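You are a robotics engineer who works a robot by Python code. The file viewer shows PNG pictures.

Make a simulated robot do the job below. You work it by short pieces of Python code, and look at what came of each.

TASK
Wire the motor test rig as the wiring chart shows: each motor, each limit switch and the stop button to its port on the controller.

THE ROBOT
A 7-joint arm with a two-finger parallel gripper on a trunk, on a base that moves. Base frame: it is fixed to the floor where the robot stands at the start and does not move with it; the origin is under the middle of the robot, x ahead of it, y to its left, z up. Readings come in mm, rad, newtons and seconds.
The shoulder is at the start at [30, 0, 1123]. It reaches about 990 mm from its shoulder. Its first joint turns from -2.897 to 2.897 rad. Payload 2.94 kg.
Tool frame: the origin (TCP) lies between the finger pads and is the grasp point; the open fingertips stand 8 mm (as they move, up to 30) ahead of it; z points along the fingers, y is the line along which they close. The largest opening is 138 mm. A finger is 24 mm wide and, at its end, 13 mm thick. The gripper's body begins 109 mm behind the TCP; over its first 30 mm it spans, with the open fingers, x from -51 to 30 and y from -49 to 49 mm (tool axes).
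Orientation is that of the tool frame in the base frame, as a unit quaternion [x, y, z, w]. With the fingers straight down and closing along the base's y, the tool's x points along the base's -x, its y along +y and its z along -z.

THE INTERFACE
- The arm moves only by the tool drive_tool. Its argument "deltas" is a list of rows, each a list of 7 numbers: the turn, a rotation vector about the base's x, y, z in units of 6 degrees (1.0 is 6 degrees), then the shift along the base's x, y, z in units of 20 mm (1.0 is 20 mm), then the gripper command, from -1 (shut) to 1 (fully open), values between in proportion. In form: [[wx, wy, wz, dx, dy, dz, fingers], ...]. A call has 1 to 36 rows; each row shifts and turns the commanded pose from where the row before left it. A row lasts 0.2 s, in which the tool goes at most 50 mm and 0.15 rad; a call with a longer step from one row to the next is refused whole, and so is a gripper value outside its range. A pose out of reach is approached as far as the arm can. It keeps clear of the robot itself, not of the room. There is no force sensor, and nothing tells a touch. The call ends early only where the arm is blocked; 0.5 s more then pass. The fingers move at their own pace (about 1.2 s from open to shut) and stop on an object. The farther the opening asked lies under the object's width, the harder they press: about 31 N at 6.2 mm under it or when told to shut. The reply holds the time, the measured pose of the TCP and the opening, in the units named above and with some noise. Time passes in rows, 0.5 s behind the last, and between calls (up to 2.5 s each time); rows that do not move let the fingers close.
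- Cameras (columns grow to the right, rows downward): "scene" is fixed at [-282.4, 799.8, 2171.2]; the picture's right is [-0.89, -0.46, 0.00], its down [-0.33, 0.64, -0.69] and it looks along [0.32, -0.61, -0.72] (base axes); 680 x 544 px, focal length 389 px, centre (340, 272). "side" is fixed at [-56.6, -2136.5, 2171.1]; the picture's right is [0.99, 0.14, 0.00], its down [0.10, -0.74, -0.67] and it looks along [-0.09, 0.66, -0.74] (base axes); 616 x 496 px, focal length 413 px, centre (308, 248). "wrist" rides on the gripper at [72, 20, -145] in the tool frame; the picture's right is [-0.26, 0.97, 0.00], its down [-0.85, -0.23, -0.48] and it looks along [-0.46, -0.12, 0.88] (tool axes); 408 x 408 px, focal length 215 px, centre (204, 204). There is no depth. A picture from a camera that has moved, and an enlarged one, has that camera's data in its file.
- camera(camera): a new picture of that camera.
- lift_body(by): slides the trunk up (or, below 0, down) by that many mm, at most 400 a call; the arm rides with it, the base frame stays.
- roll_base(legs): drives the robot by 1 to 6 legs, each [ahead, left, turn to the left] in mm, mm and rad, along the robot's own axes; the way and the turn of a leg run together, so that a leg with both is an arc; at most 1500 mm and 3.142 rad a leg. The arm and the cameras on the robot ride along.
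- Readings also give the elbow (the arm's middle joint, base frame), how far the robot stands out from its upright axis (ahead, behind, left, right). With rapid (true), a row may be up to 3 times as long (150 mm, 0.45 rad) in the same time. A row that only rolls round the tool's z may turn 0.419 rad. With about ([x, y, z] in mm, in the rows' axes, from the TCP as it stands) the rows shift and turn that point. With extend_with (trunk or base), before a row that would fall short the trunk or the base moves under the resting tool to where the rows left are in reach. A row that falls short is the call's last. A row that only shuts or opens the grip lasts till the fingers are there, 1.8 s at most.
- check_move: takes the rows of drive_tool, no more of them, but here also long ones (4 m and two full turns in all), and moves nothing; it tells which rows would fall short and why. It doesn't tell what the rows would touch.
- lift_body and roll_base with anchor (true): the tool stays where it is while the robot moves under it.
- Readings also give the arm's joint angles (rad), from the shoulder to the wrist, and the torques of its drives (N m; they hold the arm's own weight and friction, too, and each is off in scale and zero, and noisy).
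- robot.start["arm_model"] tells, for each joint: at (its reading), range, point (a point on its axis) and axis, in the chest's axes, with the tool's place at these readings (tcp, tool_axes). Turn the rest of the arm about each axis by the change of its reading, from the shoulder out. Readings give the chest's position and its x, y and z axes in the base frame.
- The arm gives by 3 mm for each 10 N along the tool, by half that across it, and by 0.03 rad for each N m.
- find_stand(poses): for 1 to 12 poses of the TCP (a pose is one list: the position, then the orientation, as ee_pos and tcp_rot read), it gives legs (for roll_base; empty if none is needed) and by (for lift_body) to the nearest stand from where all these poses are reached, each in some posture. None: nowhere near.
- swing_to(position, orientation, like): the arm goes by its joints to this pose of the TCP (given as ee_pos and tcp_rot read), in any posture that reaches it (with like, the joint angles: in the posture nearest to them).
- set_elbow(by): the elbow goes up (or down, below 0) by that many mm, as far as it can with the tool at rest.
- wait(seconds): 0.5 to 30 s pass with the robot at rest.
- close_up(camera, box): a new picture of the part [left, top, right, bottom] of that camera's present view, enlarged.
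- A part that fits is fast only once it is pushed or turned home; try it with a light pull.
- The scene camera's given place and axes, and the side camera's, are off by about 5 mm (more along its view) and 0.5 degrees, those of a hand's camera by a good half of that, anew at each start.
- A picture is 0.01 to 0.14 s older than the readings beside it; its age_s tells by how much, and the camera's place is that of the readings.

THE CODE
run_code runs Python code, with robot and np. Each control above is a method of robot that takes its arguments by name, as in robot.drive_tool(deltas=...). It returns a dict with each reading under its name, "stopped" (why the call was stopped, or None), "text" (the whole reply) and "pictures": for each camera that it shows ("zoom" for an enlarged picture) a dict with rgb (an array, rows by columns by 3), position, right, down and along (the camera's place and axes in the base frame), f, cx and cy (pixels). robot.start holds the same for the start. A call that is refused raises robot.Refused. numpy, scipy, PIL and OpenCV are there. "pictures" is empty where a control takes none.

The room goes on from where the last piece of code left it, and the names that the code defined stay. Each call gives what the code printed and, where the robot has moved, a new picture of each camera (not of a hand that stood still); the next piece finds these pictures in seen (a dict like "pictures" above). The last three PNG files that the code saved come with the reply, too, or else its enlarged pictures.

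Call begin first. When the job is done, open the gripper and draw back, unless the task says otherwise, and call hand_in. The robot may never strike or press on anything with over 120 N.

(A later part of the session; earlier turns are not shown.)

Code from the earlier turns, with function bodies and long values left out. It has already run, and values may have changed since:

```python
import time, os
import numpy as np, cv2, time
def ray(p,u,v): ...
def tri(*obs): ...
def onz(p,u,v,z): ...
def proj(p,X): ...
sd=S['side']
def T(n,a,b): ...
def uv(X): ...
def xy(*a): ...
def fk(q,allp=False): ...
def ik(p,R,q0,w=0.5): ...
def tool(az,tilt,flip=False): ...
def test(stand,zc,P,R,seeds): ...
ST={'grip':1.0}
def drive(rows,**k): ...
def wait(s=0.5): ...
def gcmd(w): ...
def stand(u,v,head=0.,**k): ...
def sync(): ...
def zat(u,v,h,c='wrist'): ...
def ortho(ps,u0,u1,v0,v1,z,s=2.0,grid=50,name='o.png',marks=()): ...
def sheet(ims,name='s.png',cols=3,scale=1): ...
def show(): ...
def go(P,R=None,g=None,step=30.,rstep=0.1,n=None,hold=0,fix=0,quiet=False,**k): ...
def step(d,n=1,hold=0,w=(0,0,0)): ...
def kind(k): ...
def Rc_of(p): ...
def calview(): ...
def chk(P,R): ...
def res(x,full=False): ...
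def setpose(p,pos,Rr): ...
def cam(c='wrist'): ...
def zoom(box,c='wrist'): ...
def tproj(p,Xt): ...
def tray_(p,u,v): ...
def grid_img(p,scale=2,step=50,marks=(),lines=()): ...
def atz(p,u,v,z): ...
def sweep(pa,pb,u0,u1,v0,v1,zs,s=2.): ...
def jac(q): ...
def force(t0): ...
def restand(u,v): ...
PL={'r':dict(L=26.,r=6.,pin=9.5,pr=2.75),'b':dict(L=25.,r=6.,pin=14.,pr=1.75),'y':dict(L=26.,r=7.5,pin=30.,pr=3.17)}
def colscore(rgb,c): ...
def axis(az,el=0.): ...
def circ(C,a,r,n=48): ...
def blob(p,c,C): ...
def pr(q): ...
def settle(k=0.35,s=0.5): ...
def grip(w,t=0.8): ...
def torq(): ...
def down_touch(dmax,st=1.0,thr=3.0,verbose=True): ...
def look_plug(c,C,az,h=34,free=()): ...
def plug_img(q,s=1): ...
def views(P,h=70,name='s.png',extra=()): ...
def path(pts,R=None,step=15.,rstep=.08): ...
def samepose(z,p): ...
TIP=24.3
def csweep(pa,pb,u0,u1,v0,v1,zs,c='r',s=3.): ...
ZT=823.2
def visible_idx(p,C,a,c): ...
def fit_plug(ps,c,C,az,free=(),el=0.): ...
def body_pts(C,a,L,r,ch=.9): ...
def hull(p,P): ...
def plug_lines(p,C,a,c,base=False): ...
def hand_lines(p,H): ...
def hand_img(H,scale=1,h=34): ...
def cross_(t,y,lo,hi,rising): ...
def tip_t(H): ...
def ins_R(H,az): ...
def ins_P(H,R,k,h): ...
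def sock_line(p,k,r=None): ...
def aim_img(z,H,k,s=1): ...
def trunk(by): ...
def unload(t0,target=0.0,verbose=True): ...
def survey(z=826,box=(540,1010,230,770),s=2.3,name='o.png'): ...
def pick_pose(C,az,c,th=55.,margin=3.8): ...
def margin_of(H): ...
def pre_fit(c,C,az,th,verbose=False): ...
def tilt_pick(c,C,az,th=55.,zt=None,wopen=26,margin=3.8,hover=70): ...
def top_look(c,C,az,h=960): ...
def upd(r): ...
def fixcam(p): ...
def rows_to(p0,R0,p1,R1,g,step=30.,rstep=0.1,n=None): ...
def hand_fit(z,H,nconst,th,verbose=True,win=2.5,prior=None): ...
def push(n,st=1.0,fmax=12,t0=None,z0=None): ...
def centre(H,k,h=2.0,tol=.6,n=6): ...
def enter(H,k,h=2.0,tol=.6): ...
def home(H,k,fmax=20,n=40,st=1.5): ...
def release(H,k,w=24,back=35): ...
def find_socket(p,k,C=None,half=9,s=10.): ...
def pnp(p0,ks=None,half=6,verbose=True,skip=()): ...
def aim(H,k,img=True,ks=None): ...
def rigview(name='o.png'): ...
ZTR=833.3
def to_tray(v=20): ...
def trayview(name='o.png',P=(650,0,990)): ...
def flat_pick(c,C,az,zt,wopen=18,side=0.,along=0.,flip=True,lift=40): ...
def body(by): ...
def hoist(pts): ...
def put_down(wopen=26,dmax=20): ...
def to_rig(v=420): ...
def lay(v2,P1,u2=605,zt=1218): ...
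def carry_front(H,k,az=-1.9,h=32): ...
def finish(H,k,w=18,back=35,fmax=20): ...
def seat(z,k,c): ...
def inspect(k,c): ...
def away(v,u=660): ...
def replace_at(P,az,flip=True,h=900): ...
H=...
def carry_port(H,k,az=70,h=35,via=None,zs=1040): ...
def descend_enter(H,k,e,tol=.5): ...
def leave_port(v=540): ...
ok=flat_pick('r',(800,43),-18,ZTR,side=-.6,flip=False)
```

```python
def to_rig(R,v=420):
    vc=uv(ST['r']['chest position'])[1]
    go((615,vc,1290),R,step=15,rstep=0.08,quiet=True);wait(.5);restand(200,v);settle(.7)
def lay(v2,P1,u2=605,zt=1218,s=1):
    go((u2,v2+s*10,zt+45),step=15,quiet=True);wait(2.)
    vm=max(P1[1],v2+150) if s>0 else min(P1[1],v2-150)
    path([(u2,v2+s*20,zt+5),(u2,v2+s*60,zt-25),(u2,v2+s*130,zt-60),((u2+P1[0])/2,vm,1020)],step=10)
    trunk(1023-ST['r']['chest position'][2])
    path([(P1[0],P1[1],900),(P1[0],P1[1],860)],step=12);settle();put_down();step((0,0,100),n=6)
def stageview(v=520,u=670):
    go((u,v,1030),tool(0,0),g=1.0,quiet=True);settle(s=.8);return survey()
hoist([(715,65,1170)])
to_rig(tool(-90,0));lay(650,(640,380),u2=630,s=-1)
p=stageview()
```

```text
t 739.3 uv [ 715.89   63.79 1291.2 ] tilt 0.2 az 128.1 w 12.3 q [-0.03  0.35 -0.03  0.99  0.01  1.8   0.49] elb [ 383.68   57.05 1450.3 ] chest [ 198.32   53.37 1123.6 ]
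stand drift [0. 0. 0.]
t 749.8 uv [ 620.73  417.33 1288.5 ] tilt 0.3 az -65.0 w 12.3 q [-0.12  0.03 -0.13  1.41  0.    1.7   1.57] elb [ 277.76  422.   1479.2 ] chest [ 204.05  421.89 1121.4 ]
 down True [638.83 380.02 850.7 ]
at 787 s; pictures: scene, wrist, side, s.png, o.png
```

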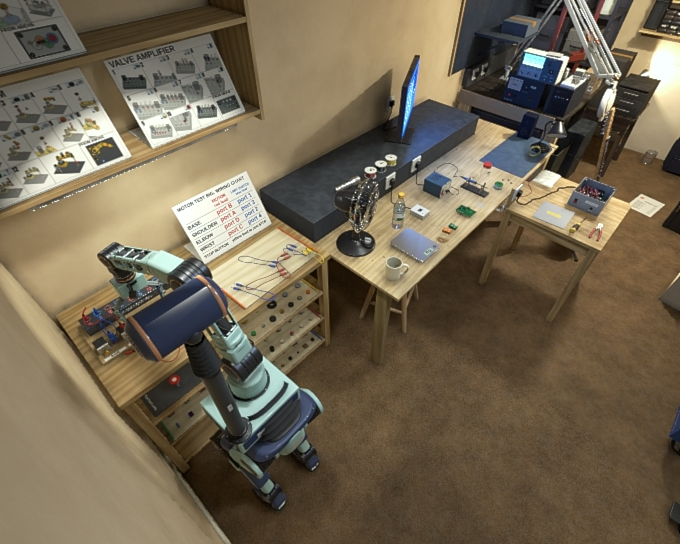

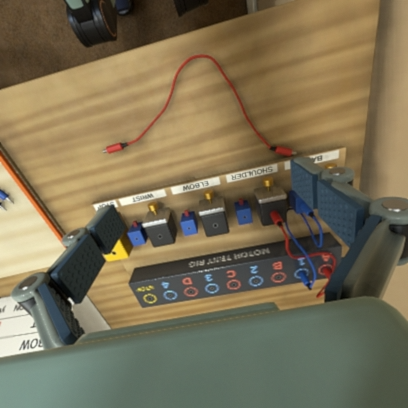

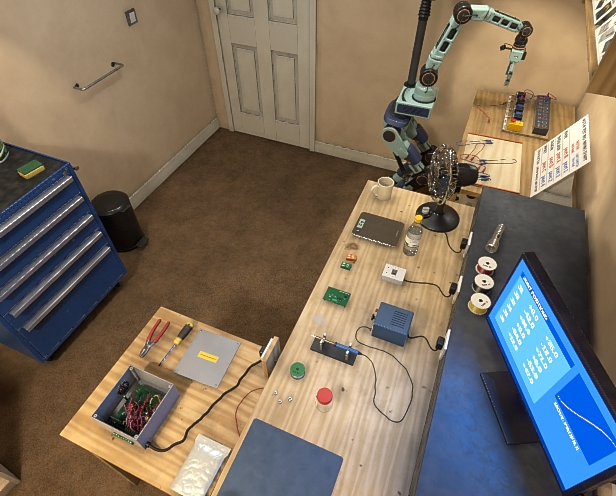

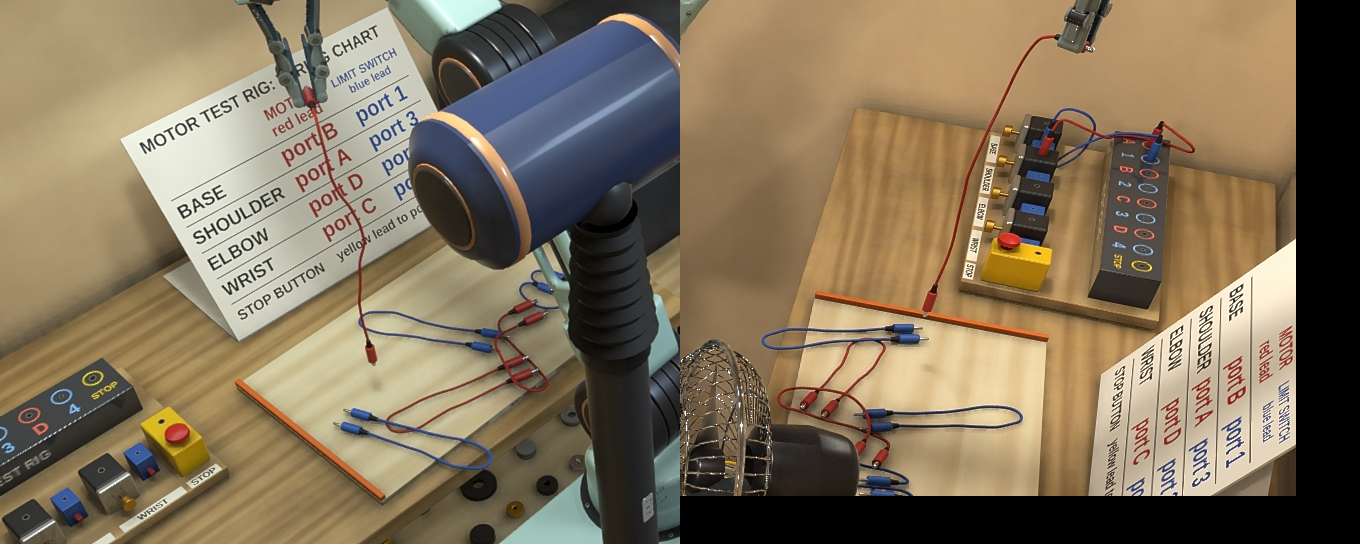

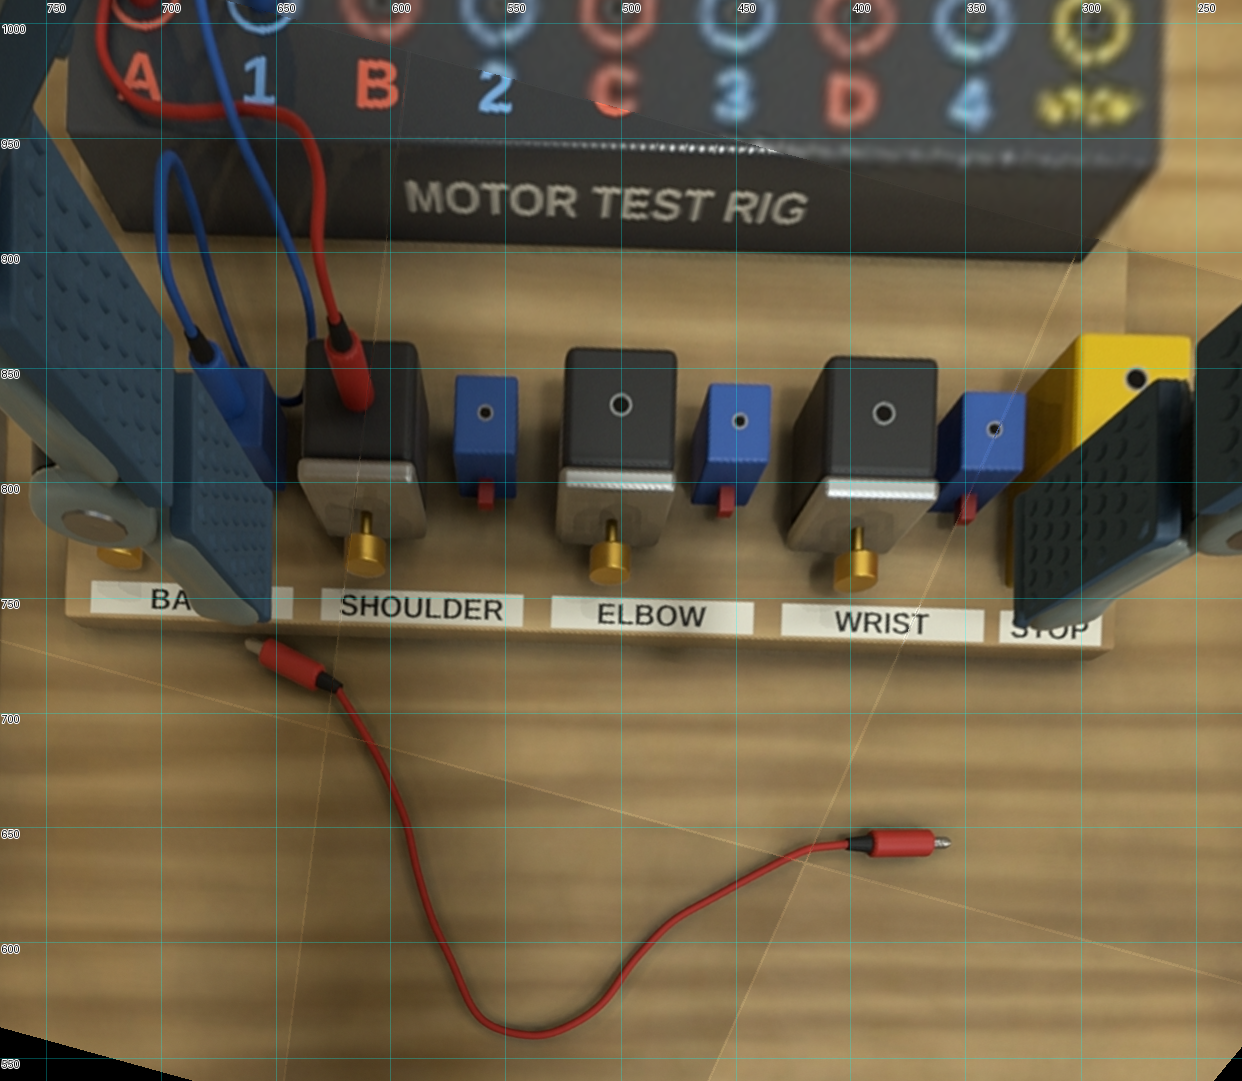

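```python
def cable_pick(P,az,zt=ZT,wopen=20):
    go((P[0],P[1],zt+TIP+70),tool(az,0),g=gcmd(wopen),quiet=True);settle(.6,1.)
    go((P[0],P[1],zt+TIP+6),step=10,quiet=True);wait(.5);hit,f=down_touch(10,1.5,verbose=False);step((0,0,2));wait(.5);a=zat(200,190,51)
    w=grip(0,1.);print(' hit',hit,uv(ST['p']),'width',w);sheet([a,zat(200,190,51)]);return w
w=cable_pick((682,605),25)
if 1.5<w<6:
    path([(675,605,865),((610,615,865),tool(62,0)),(600,610,854)],step=8);settle();put_down(dmax=9);step((0,0,100),n=6)
    p=stageview()
```

```text
hit True [681.97 603.89 848.8 ] width 2.3
 down True [598.7  609.29 849.  ]
at 817 s; pictures: scene, wrist, side, s.png, o.png
```

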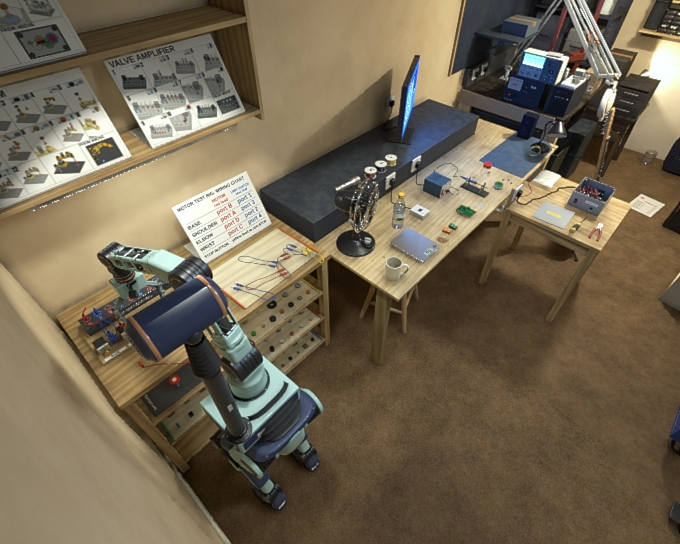

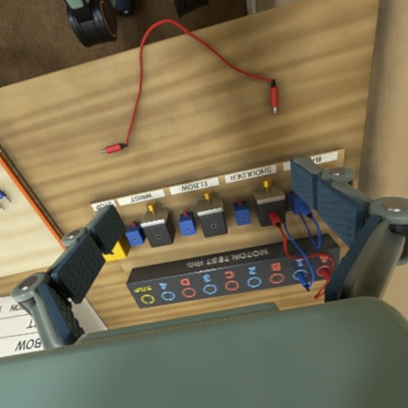

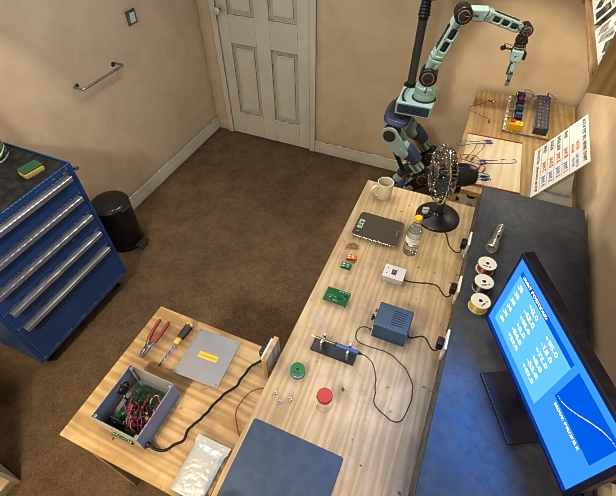

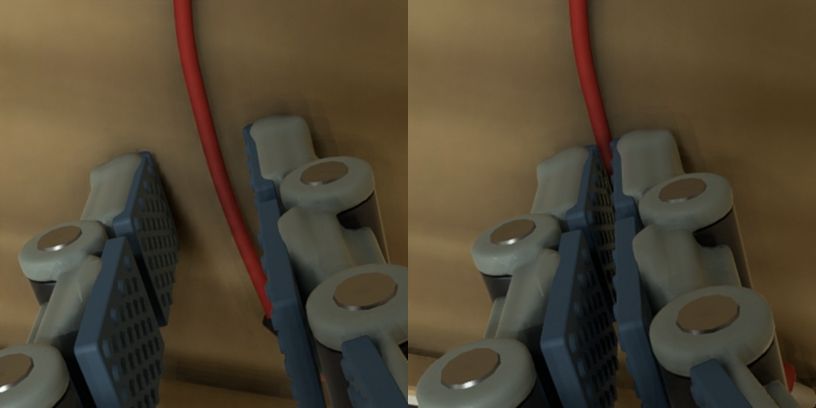

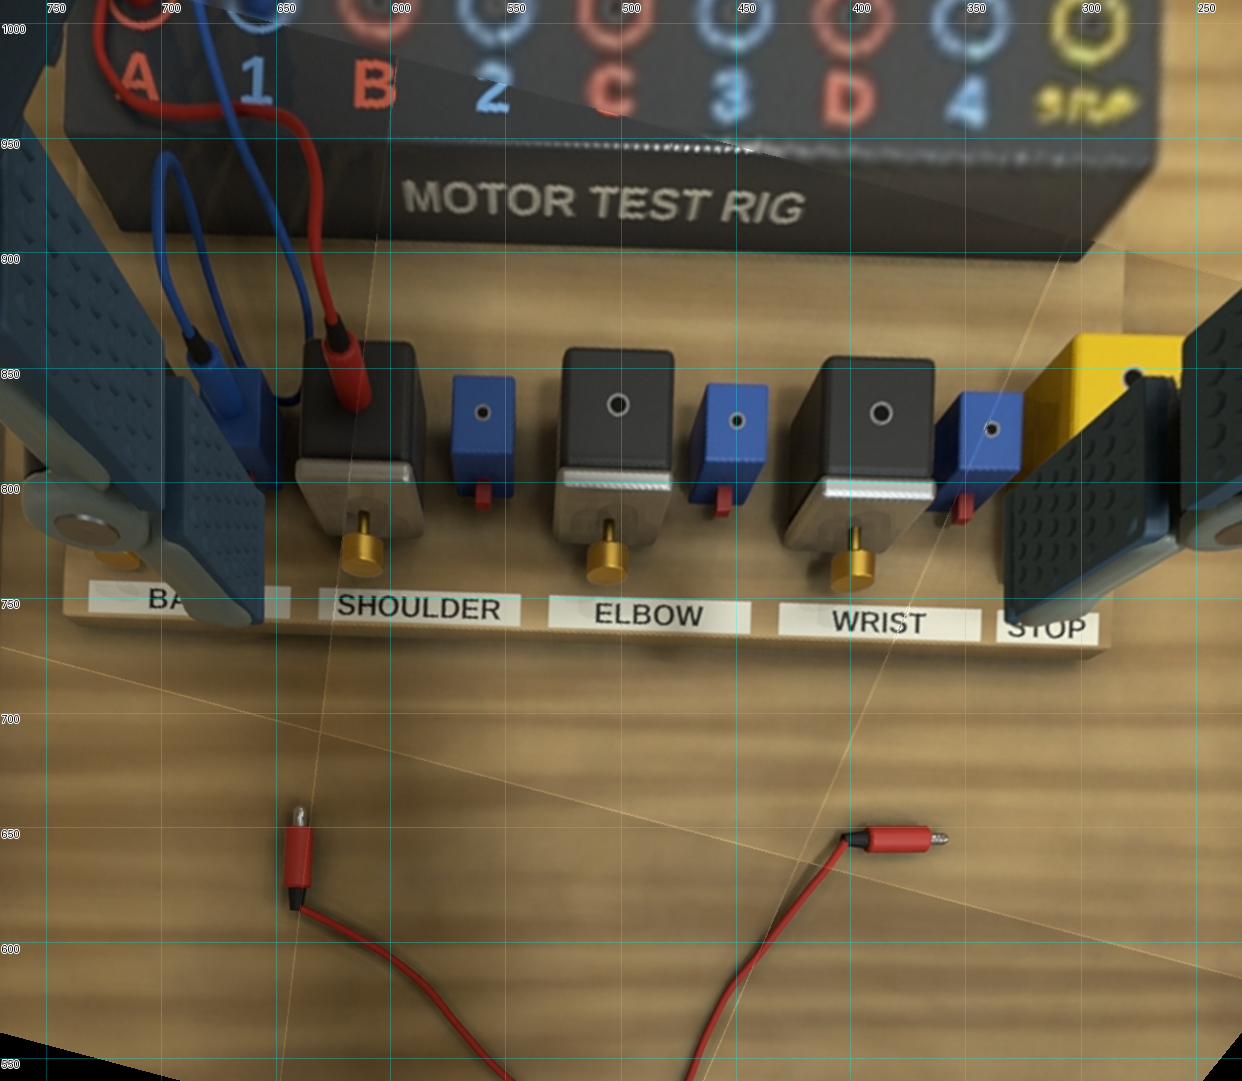

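```python
q=top_look('r',(645,379),-90)
H=tilt_pick('r',q['C'],q['az']);show()
```

```text
{'u': 644.95, 'v': 381.92, 'z': 829.2, 'az': -89.57, 'el': 0.0, 'L': 26.0, 'r': 5.8, 'rms': 0.12}
 hover: daz 0.0 shift [-0.42 -0.07  0.  ] rms 0.35
 down: hit True z 848.3 (plan 847.2) along 0.4 side 0.2 pitch 0.1
 width 12.1 n by touch -17.7 by pose -20.2
 hand C [-6.21  0.   26.07] pitch 1.1 res [-0.   -0.03  0.07] edge [13.6  4.6  1.7] wt [1.   1.   0.43]
 margin 3.7
t 835.5 uv [645.16 399.49 877.34] tilt 55.1 az -89.7 w 12.1 q [-0.31  0.61  0.18  1.94 -0.94  1.36 -0.5 ] elb [ 453.07  497.1  1299.2 ] chest [ 203.7   420.78 1023.9 ]
at 835 s; pictures: scene, wrist, side, s.png
```

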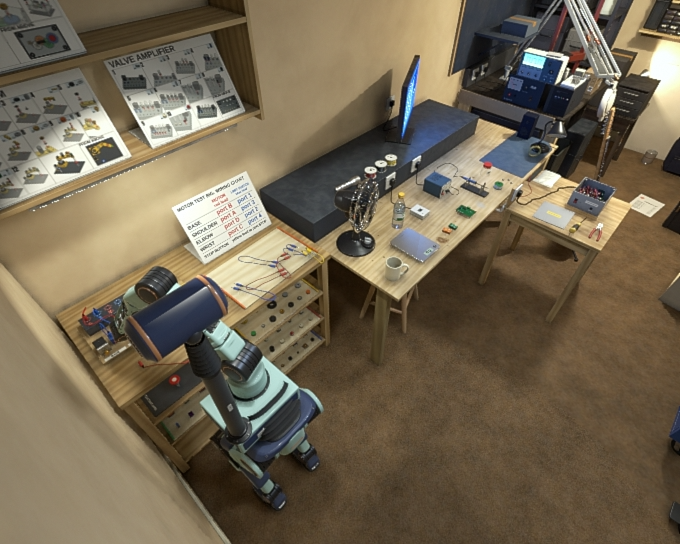

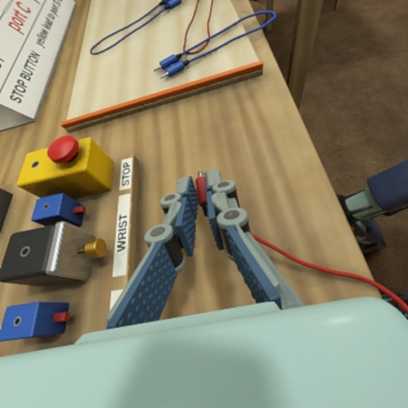

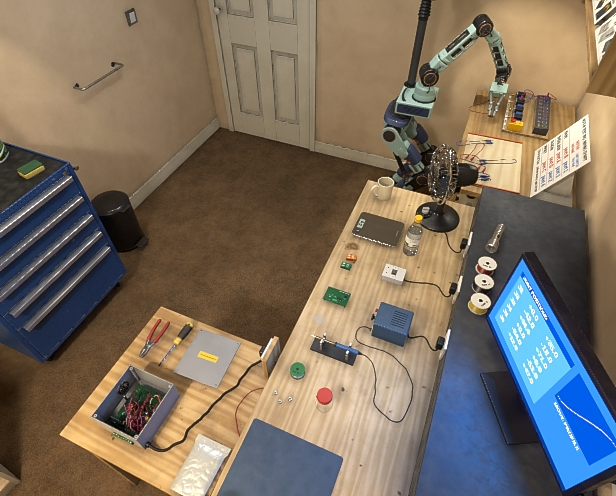

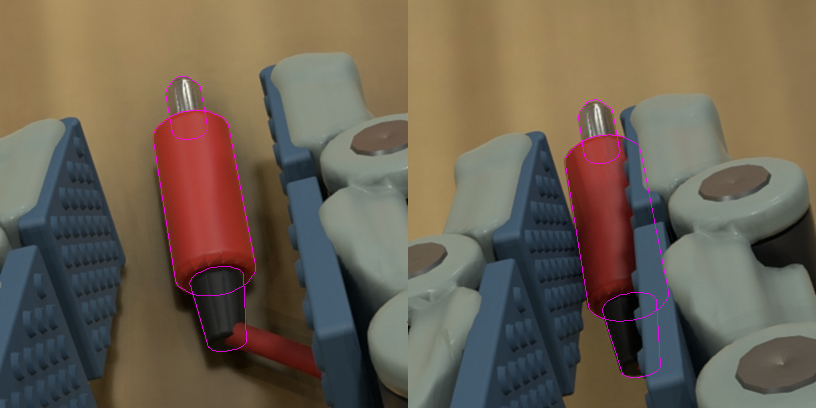

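```python
e=carry_front(H,'mB',az=5)
```

```text
t 846.6 uv [781.22 695.   954.82] tilt 36.1 az 5.7 w 12.1 q [-0.47  0.37  0.14  1.83 -0.75  0.49  1.09] elb [ 375.23  501.76 1349.7 ] chest [ 203.7   420.78 1023.9 ]
 tip-socket [-0.5  -2.09 32.37] lean [0.1 0.4] n 7 rms 0.02
 hand C [-6.2   0.   26.07] pitch 1.9 res [-0.  0.  0.] edge [ 5.1 10.4  2.3] wt [1. 1. 0.]
at 847 s; pictures: scene, wrist, side, s.png
```

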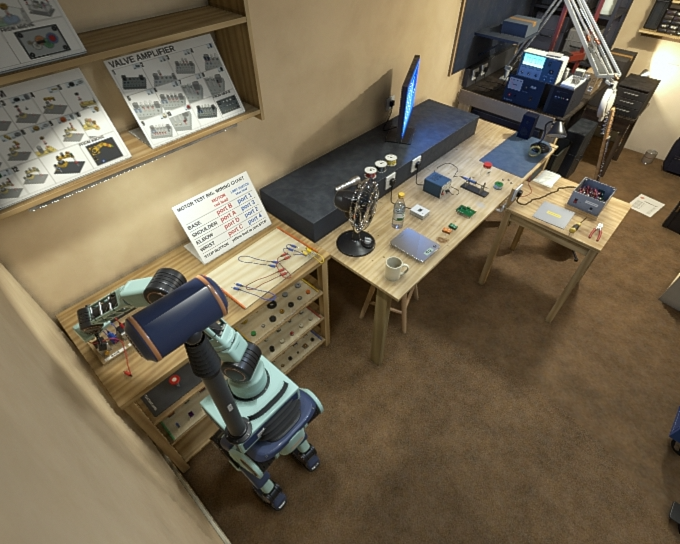

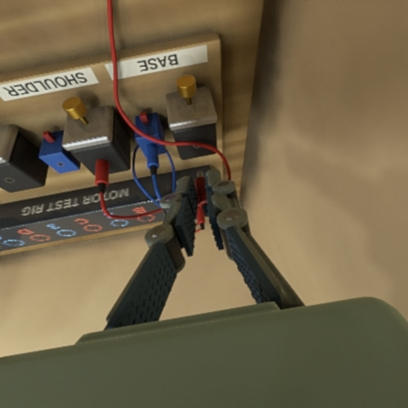

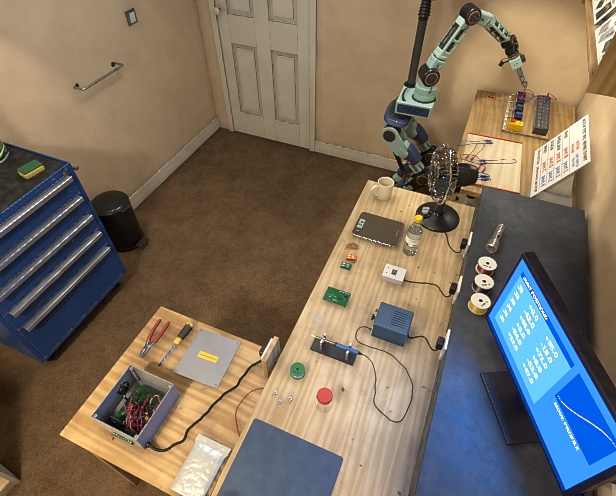

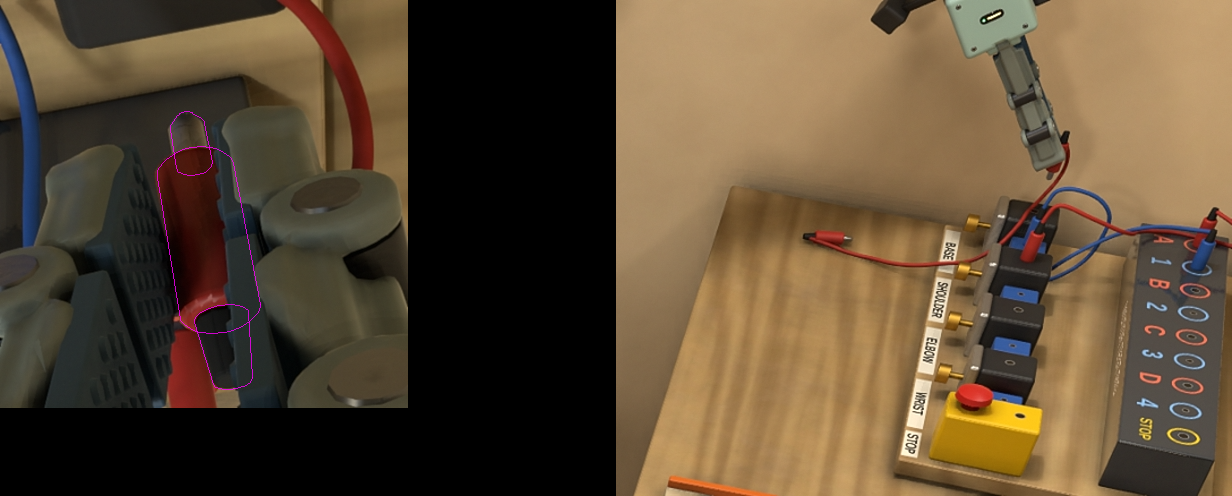

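```python
t0=torq();step(-e+[-12,0,12],n=5);wait(.7);print(force(t0))
e,a,z=aim(H,'mB');z2=zat(200,170,68);v=zat(*proj(sd,xy(780,660,900)),35,'side');sheet([aim_img(z,H,'mB'),z2,v],cols=2)
```

```text
[-0.29 -0.28 -0.3 ]
 tip-socket [-11.72  -0.39  10.61] lean [0.  0.4] n 6 rms 0.01
at 849 s; pictures: scene, wrist, side, s.png
```

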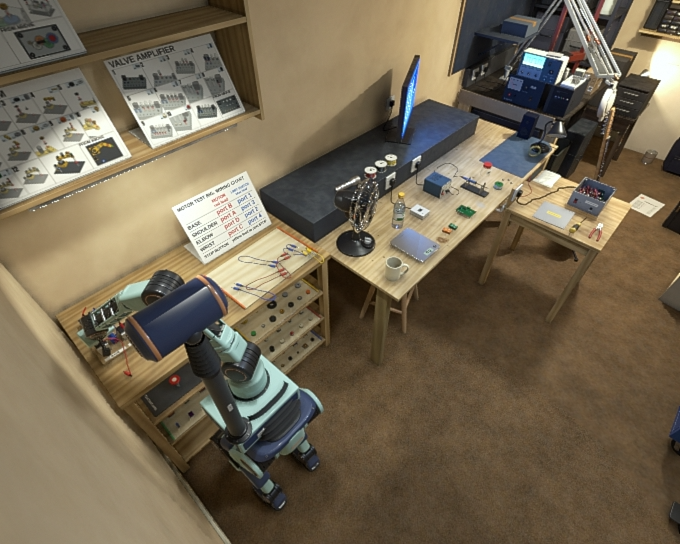

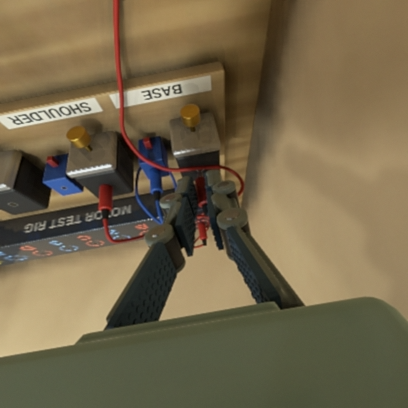

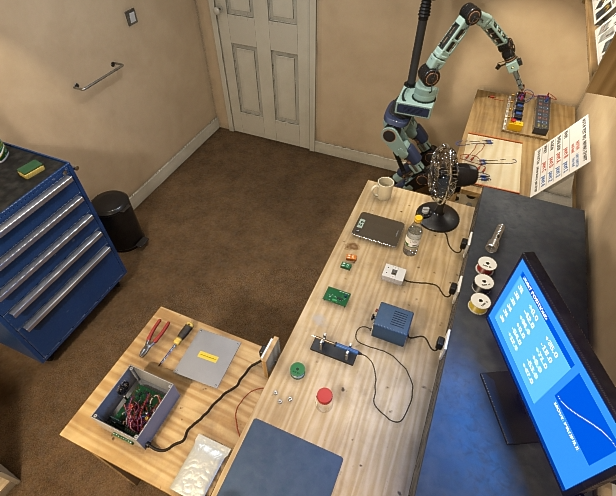

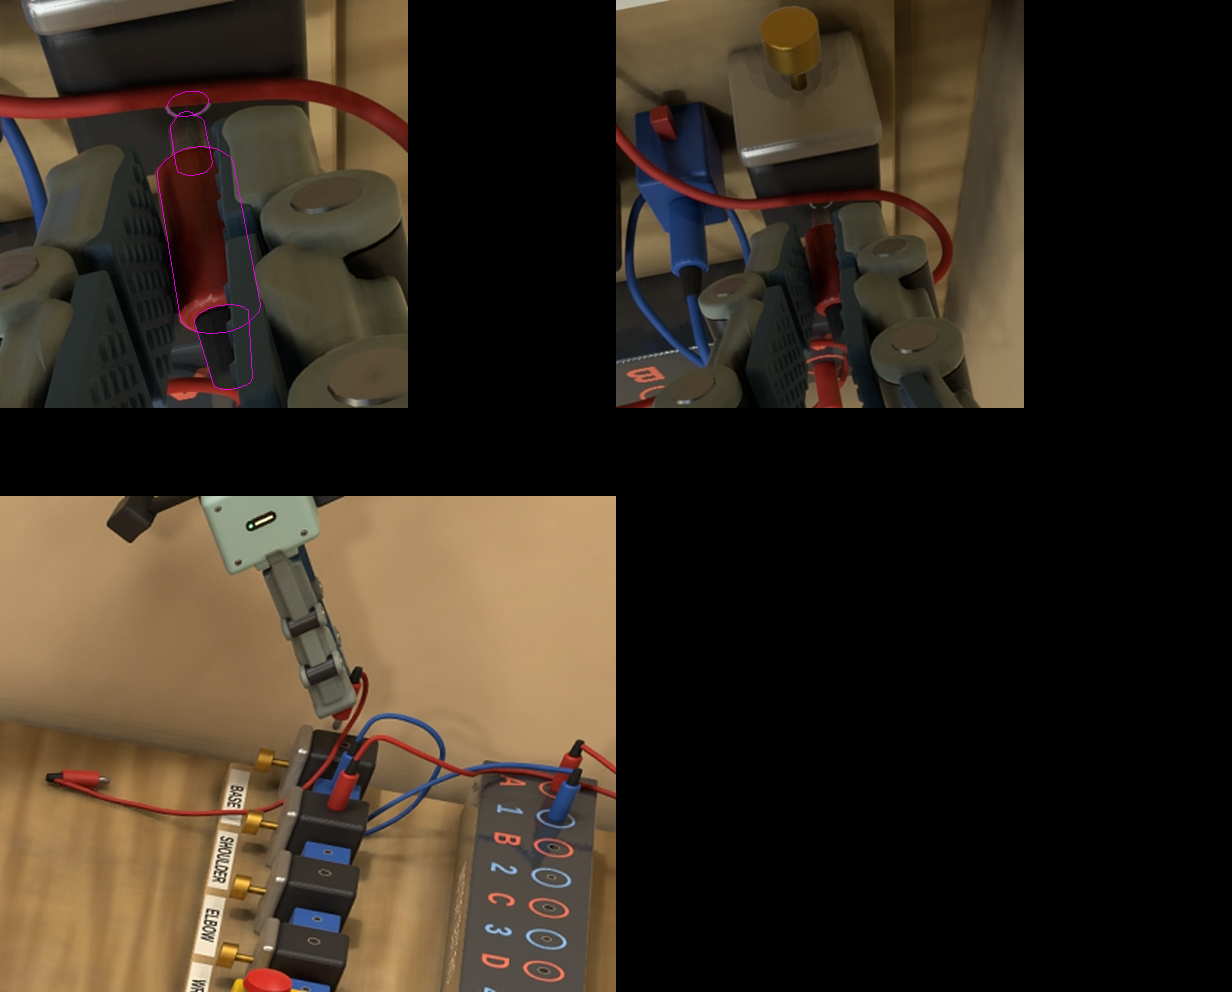

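```python
step([22-0,-e[1],2],n=4);wait(.6);e,a,z=aim(H,'mB');i0=zat(200,170,51)
step([0,0,1.0-e[2]],n=3);wait(.6);e,a,z=aim(H,'mB');i1=zat(200,170,51)
if e[2]>1.5: step([0,0,.8-e[2]]);wait(.5)
t0=torq();step([-e[0]-12,0,0],n=8);wait(.6);print(force(t0));e,a,z=aim(H,'mB');i2=zat(200,170,51)
step([-e[0],-e[1],3-e[2]],n=4);wait(.8);e,a,z=aim(H,'mB');i3=zat(200,170,51)
sheet([i0,i1,i2,i3,aim_img(z,H,'mB')],cols=3)
```

```text
tip-socket [ 9.15  0.92 13.06] lean [0.  0.4] n 4 rms 0.01
 tip-socket [9.37 0.8  1.85] lean [0.  0.4] n 4 rms 0.01
[ 1.46  0.54 -2.07]
 tip-socket [-10.41   0.23   0.71] lean [0.1 0.4] n 6 rms 0.02
 tip-socket [-0.98 -0.56  2.53] lean [0.1 0.4] n 5 rms 0.01
at 857 s; pictures: scene, wrist, side, s.png
```

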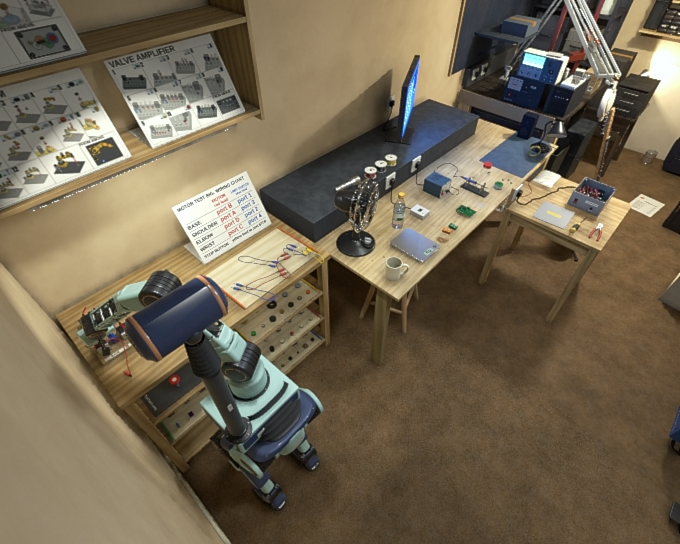

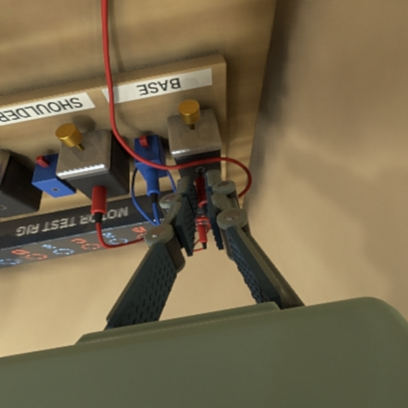

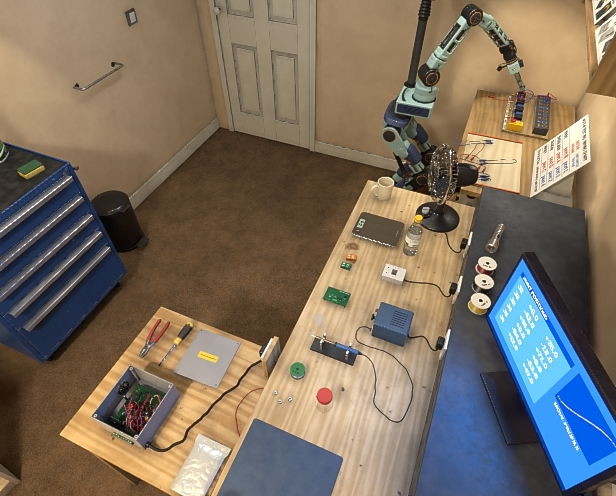

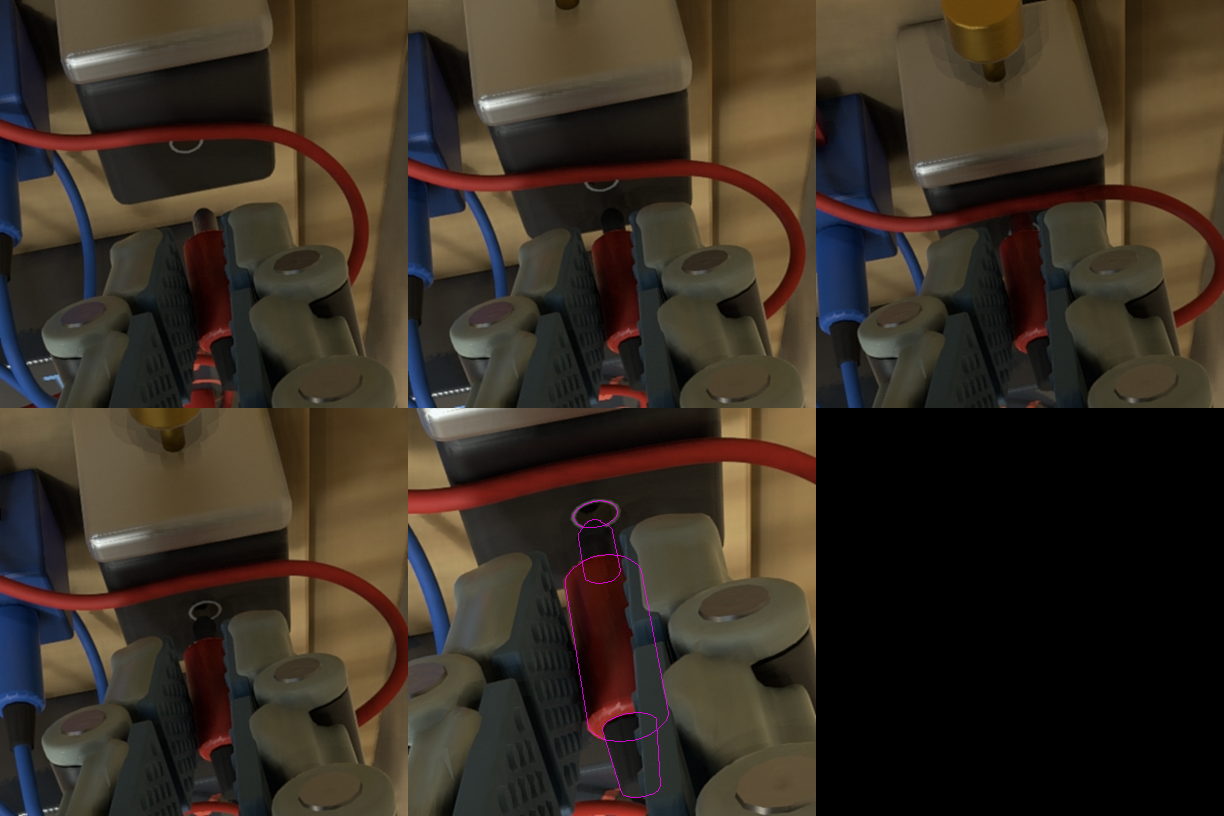

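```python
e=enter(H,'mB',tol=.8);os.replace('s.png','s0.png')
if e[2]<-1.8: ok=finish(H,'mB',w=22)
```

```text
tip-socket [-0.98 -0.56  2.53] lean [0.1 0.4] n 5 rms 0.01
 tip-socket [-0.17  0.06  2.45] lean [0.1 0.4] n 5 rms 0.01
  down/force 0.7/0.4 1.5/0.1 1.5/0.4 3.5/1.8 3.5/2.8 3.8/2.6 4.5/3.7 4.9/4.9 4.7/5.6 F [-0.6   0.32 -5.64]
 tip-socket [-0.26  0.21 -3.14] lean [0.4 0.4] n 5 rms 0.01
  down/force 4.9/6.6 6.4/7.7 7.2/10.5 7.5/11.1 10.8/8.7 11.3/11.0 11.5/13.5 11.6/15.1 11.8/16.8 11.3/18.4 11.3/19.7 11.5/23.1 F [  0.16   0.83 -23.15]
 tip-socket [ 0.04  0.28 -8.88] lean [1.3 0.5] n 5 rms 0.02
  F [0.21 0.01 4.14] meas [782.04 697.56 912.42]
 tip-socket [-0.22  0.25 -8.73] lean [-0.3  0.3] n 5 rms 0.02
 seat gap (edge strength) mB [(0.0, 4.6), (0.67, 10.5)] n 6 rms 0.01
at 886 s; pictures: scene, wrist, side, s0.png, s.png
```

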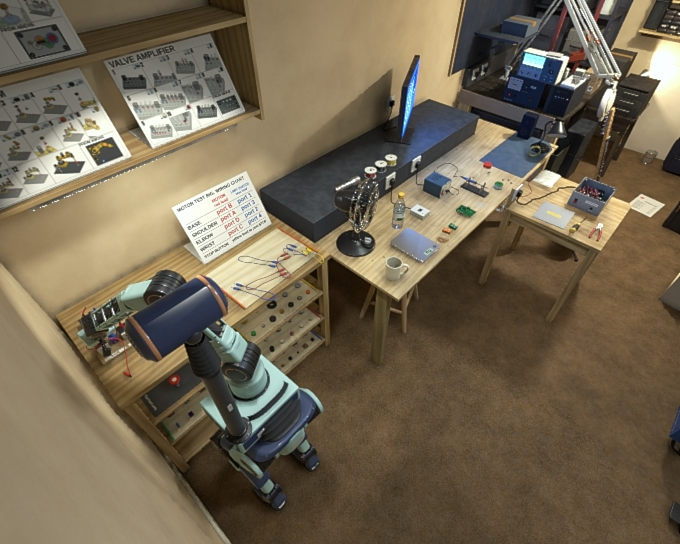

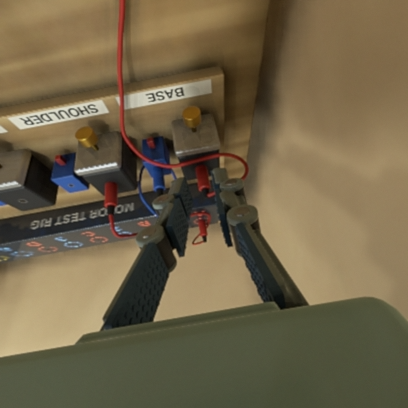

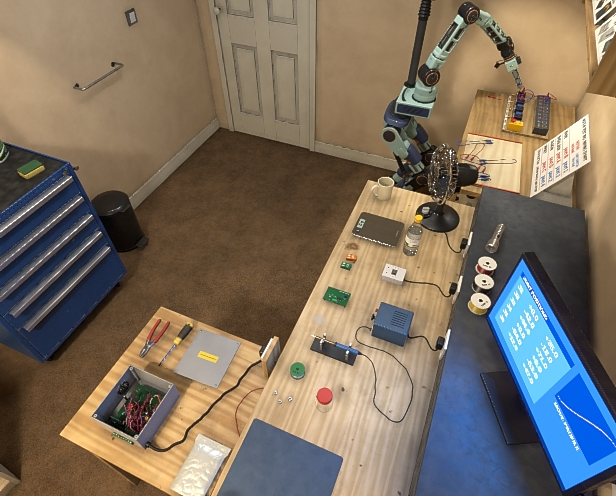

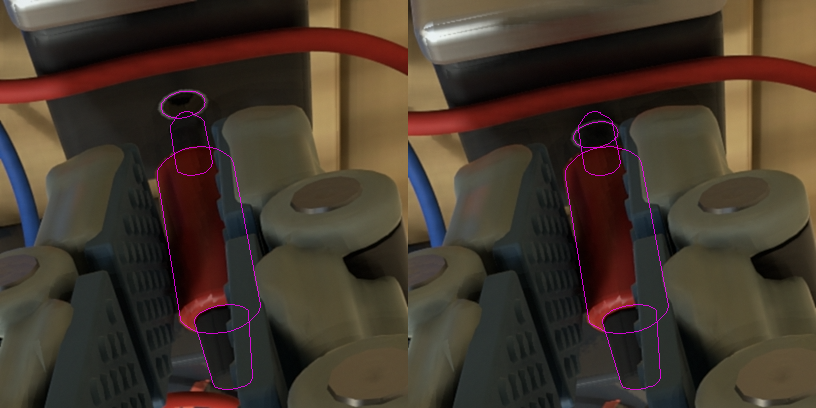

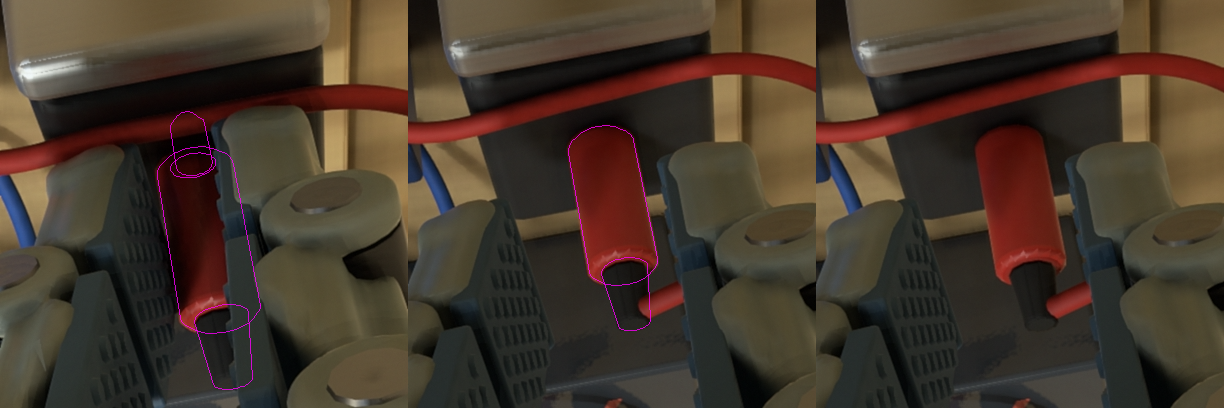

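```python
p=away(600,640)
```

```text
at 891 s; pictures: scene, wrist, side, o.png
```

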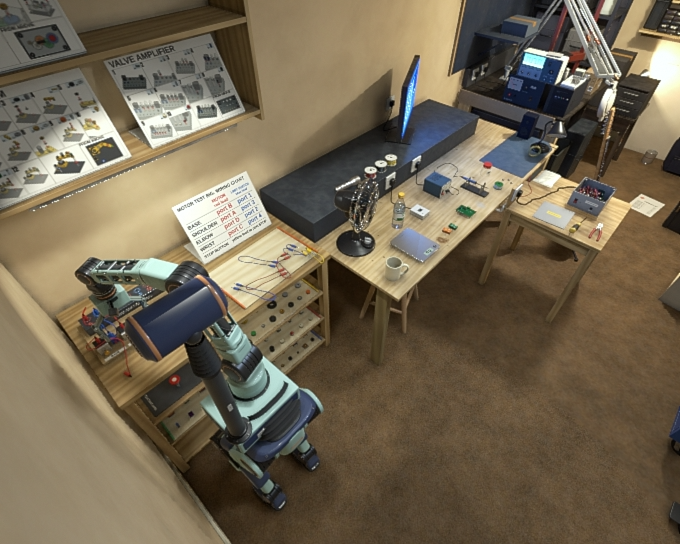

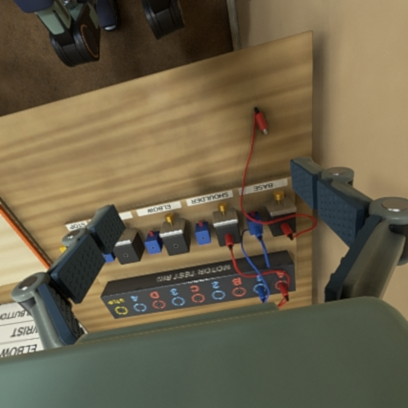

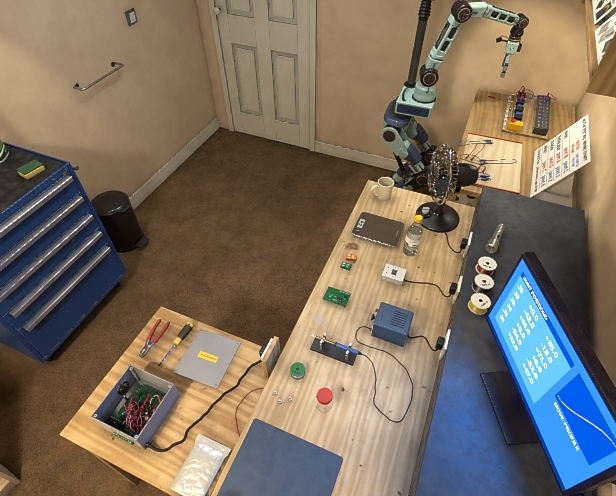

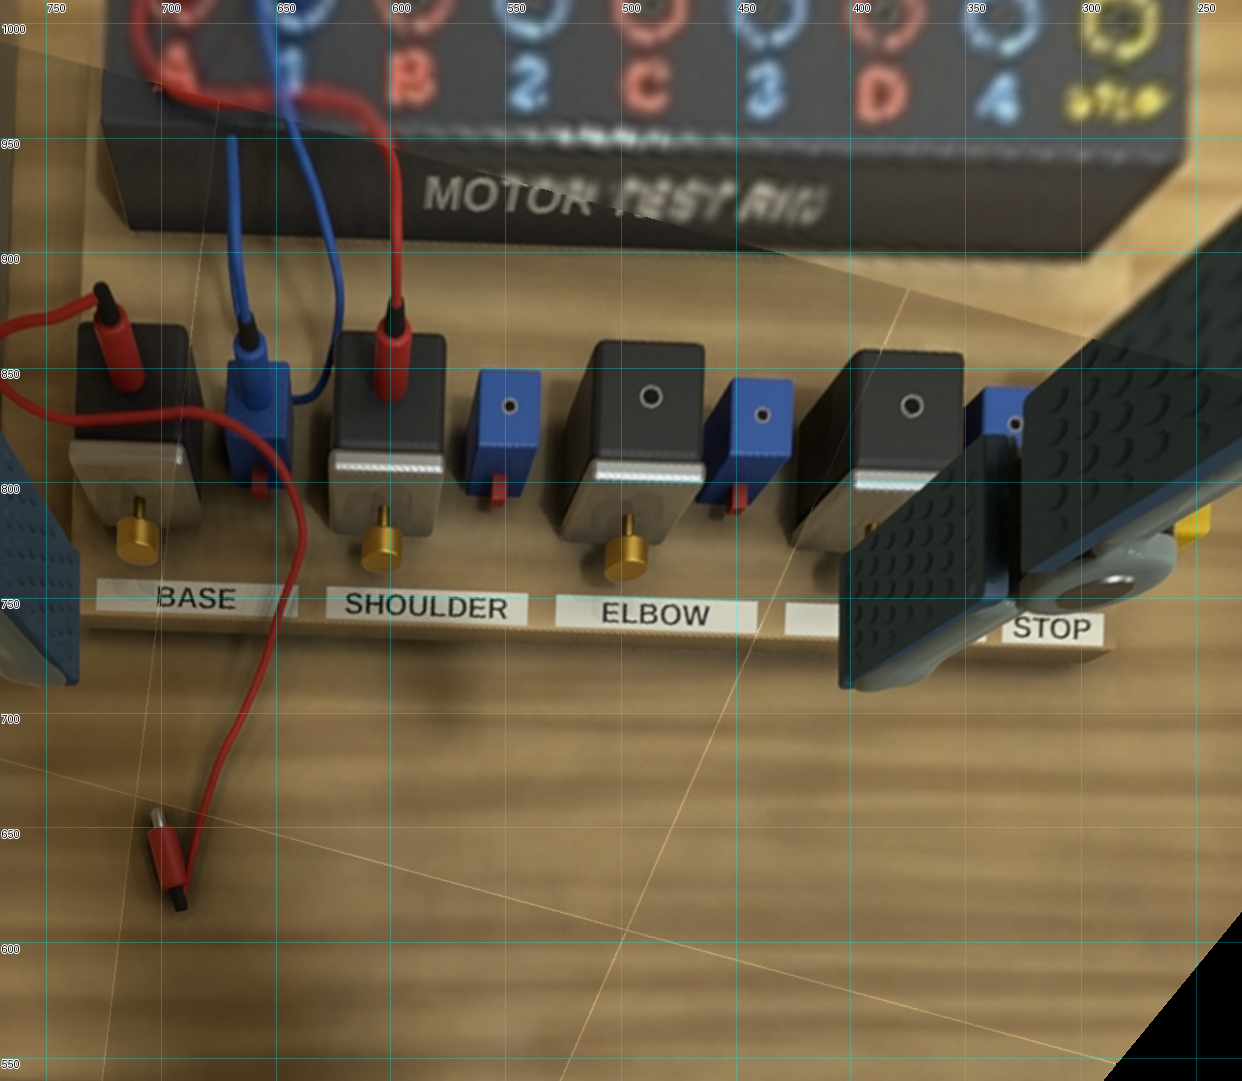

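```python
def end_pick(c,C,az,taz,zt=ZT,lift=25):
    """pinch pin tip to relief end; taz: azimuth given to tool() (az+90 or az-90)"""
    d=PL[c];Lt=d['L']+d['pin']+10;zc=zt+TIP+1;C=np.array([C[0],C[1],zt+6.])
    go((C[0],C[1],zc+70),tool(taz,0),g=gcmd(Lt+14),quiet=True);settle(.6,1.)
    q=look_plug(c,C,az,40);pr(q);ims=[plug_img(q)]
    if q['rms']>.9: sheet(ims);print(' poor fit');return False
    daz=(q['az']-az+180)%360-180;T=q['C']+q['a']*(d['pin']-10)/2
    go((T[0],T[1],zc+7),tool(taz+daz,0),step=10,quiet=True);wait(.5)
    hit,f=down_touch(12,1.5,verbose=False);print(' touch',hit,uv(ST['p']));step((0,0,2.5));wait(.5);ims.append(zat(204,190,60))
    grip(Lt+5,.5);w=grip(Lt-3.5,.8);step((0,0,lift),n=4);wait(.5);ims.append(zat(204,190,60));print(' width',w,ST['r']['gripper_width']);sheet(ims)
    return abs(ST['r']['gripper_width']-Lt)<2.5
go((640,640,1000),tool(104,0),g=gcmd(60),quiet=True);show()
ok=end_pick('r',(637,698),14,104);print(ok);show()
print(chk((640,620,880),tool(170,0))['text'])
```

```text
t 895.7 uv [641.31 637.93 999.3 ] tilt 0.3 az -4.8 w 59.4 q [-0.1   0.27  0.47  1.69 -0.13  1.21 -1.21] elb [ 357.55  452.06 1363.9 ] chest [ 204.21  420.8  1023.4 ]
{'u': 634.92, 'v': 695.85, 'z': 829.2, 'az': 16.39, 'el': 0.0, 'L': 26.0, 'r': 5.8, 'rms': 0.84}
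 touch True [634.1  695.33 850.5 ]
 width 44.8 41.4
False
t 911.6 uv [633.28 695.75 873.5 ] tilt 0.2 az -75.2 w 41.4 q [-0.24  0.49  0.46  1.78 -0.27  0.93 -1.04] elb [ 420.46  483.   1329.2 ] chest [ 204.21  420.8  1023.4 ]
every row is in reach
at 912 s; pictures: scene, wrist, side, s.png
```

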